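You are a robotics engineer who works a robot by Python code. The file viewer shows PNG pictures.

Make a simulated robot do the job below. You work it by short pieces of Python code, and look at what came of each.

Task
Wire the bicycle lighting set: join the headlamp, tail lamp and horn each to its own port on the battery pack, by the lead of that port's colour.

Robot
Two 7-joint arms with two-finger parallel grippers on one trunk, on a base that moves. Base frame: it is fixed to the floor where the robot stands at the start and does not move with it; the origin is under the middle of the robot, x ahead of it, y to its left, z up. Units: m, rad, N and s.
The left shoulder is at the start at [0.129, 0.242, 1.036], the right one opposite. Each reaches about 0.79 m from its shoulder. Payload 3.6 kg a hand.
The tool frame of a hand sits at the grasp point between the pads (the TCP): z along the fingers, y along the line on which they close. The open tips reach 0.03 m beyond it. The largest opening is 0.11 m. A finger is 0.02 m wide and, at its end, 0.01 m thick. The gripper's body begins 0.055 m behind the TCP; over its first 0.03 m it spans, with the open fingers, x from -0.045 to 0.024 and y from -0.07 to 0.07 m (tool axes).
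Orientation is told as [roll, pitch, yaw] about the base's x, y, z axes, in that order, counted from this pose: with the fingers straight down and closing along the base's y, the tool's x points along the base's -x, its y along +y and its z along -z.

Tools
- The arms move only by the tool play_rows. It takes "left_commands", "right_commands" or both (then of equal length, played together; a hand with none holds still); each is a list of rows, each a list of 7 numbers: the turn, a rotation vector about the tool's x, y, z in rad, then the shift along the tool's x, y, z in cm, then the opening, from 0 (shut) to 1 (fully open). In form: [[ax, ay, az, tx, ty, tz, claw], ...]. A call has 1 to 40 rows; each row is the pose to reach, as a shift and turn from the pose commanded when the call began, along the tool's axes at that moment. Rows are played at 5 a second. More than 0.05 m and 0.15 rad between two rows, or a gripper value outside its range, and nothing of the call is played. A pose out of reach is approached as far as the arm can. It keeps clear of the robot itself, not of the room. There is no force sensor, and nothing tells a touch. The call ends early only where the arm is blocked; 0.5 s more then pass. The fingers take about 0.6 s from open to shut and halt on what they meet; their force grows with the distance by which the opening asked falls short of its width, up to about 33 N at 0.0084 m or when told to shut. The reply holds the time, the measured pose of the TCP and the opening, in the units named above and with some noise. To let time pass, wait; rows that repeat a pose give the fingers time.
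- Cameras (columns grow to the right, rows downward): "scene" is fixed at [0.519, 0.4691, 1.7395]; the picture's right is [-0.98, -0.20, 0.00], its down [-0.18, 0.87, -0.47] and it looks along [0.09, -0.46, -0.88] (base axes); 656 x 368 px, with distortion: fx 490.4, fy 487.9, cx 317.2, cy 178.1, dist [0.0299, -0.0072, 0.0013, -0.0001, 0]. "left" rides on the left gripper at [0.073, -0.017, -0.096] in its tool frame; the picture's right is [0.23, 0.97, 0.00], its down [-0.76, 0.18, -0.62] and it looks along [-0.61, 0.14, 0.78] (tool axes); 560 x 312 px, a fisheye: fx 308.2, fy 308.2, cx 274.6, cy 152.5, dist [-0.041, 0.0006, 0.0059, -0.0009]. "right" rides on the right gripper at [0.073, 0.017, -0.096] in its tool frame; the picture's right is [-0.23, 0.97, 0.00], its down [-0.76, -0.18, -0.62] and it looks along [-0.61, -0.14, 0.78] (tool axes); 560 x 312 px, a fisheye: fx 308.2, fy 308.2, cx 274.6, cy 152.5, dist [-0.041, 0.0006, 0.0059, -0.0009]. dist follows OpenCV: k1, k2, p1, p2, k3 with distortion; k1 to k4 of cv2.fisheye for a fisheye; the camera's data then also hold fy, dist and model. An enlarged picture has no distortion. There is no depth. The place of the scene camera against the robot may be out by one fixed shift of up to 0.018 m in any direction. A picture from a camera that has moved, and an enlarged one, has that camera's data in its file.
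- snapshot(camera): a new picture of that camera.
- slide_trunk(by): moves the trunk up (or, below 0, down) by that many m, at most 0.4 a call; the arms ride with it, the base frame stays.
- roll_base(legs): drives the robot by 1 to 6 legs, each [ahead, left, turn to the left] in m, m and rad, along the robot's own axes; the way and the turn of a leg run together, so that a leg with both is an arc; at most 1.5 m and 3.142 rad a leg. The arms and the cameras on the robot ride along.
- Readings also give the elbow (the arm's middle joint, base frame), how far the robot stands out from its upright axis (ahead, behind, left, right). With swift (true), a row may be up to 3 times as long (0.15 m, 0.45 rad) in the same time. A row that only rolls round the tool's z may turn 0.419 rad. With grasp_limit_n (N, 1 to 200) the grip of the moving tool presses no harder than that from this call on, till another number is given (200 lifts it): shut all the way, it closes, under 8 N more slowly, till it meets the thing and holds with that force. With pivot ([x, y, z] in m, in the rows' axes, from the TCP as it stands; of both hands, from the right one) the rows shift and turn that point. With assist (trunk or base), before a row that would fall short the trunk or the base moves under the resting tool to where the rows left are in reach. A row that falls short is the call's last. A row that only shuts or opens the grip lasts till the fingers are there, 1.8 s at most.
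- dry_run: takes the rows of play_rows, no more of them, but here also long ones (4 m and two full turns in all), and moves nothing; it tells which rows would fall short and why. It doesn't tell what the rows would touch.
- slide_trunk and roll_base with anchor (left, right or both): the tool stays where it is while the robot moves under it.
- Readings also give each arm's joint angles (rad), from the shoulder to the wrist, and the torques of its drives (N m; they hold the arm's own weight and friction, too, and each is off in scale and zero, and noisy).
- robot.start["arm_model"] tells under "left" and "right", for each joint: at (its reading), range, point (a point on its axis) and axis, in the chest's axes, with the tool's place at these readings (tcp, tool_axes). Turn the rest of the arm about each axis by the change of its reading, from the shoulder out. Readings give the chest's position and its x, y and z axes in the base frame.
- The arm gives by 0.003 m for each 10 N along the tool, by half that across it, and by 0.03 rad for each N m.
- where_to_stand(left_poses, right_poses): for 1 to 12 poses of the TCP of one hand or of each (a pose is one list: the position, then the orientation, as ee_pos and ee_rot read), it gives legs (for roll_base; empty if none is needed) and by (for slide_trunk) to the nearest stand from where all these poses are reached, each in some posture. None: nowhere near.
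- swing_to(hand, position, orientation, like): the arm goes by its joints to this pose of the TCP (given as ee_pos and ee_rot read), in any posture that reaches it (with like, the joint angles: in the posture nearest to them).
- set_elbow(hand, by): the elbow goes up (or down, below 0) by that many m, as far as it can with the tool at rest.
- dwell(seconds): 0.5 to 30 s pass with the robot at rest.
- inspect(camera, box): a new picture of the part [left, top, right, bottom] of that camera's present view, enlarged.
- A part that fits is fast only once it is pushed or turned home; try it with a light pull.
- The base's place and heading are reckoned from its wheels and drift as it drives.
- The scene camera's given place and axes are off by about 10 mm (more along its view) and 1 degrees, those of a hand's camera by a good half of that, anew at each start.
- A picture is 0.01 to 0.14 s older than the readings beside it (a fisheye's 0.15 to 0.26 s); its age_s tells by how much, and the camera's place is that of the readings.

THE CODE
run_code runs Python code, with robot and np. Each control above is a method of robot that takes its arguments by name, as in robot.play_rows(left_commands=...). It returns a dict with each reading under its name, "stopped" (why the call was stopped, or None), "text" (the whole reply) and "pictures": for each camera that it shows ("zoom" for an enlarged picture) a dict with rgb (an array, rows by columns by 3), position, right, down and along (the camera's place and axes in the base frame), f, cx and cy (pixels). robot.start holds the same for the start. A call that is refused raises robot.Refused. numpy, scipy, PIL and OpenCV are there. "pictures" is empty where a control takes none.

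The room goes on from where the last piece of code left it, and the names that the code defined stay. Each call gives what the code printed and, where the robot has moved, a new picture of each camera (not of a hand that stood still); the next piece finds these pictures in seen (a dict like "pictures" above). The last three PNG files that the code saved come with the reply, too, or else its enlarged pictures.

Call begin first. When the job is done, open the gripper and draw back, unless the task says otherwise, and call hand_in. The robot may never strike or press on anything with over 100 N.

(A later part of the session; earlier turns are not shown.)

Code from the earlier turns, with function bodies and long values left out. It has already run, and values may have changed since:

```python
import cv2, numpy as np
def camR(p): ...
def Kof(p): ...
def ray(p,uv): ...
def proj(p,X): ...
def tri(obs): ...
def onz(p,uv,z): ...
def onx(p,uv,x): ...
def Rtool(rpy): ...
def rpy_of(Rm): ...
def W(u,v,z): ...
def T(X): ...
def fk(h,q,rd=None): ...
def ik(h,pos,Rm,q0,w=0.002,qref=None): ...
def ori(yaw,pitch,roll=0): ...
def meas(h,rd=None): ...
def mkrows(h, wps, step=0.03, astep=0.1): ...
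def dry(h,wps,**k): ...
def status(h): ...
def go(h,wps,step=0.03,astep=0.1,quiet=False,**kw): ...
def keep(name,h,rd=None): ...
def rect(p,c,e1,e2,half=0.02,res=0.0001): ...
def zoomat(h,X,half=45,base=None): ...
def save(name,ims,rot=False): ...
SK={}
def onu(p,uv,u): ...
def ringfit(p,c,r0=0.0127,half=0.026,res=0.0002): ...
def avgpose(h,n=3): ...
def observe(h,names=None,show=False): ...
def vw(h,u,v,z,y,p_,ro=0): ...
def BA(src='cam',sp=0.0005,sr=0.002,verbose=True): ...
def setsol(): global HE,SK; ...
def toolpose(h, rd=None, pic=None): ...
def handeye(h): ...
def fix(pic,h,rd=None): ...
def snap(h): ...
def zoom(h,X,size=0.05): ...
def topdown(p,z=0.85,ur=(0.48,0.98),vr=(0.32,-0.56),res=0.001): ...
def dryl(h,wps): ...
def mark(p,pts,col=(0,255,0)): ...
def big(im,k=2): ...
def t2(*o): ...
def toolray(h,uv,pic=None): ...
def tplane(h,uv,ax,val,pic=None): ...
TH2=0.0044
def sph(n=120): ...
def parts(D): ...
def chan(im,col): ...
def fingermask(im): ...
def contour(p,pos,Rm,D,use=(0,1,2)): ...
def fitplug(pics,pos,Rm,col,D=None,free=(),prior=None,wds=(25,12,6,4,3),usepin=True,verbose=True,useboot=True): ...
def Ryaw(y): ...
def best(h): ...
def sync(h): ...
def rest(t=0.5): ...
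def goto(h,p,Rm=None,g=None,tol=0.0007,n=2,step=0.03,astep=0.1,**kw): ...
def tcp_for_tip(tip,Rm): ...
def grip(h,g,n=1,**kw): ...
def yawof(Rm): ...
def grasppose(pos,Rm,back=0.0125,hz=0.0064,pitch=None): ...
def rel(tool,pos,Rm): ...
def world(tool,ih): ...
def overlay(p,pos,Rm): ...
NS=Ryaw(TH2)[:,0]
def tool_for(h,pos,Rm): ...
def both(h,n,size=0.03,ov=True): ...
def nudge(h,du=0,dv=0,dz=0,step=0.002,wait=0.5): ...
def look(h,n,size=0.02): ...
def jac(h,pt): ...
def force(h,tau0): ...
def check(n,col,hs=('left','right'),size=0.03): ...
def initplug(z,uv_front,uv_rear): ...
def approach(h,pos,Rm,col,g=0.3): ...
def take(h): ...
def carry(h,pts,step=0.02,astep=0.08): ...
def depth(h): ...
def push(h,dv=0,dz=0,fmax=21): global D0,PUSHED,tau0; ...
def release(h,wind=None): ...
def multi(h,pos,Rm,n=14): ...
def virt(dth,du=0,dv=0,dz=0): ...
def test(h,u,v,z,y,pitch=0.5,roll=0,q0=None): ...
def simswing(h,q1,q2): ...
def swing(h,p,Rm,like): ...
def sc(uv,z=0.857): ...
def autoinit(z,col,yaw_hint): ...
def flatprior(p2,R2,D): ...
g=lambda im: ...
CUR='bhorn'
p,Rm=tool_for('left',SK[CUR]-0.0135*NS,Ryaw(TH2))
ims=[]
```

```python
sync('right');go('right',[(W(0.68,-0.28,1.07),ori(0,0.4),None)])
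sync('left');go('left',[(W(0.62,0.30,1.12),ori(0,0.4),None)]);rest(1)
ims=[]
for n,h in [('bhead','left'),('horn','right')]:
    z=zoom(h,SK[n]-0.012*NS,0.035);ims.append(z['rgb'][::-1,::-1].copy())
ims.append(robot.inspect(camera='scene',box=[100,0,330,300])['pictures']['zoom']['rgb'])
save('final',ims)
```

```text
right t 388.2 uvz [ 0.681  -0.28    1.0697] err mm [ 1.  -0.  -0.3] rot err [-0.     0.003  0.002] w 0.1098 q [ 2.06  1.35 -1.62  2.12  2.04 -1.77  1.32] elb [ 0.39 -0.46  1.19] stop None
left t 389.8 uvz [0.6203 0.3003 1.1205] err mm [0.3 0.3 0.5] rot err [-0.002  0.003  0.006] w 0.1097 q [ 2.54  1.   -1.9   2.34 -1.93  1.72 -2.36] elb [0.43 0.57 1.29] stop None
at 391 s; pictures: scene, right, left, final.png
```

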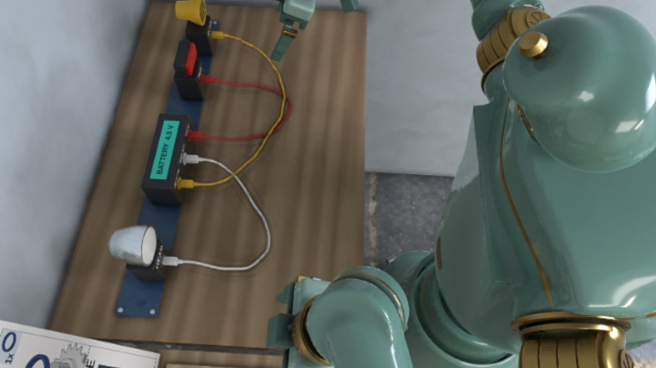

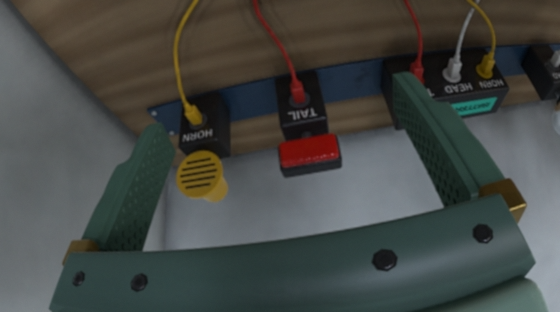

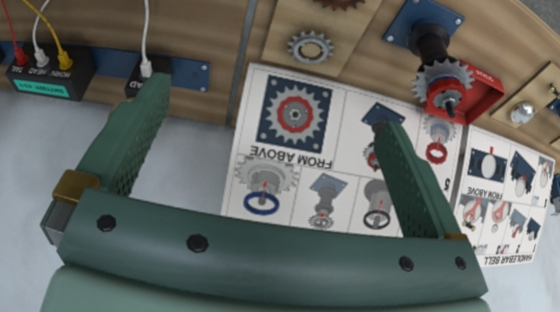

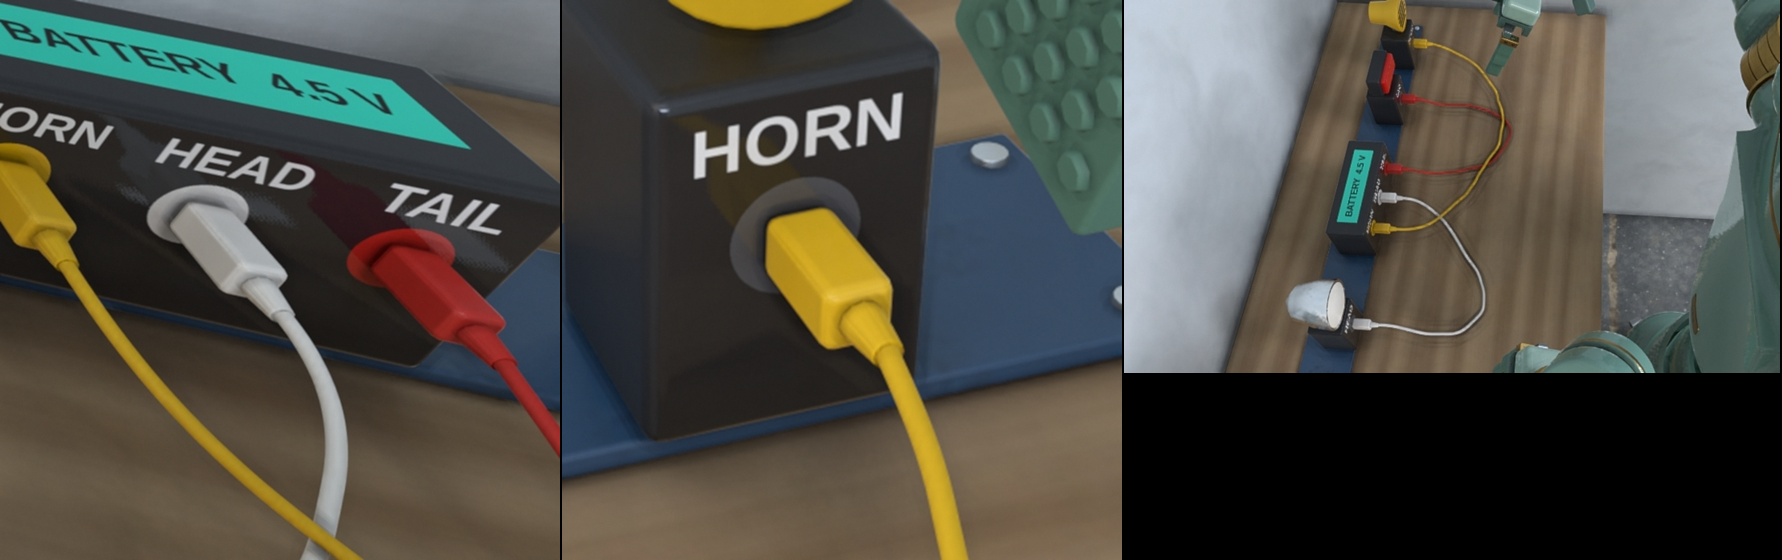

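Request:
hand_in()

```text
Handed in.
```

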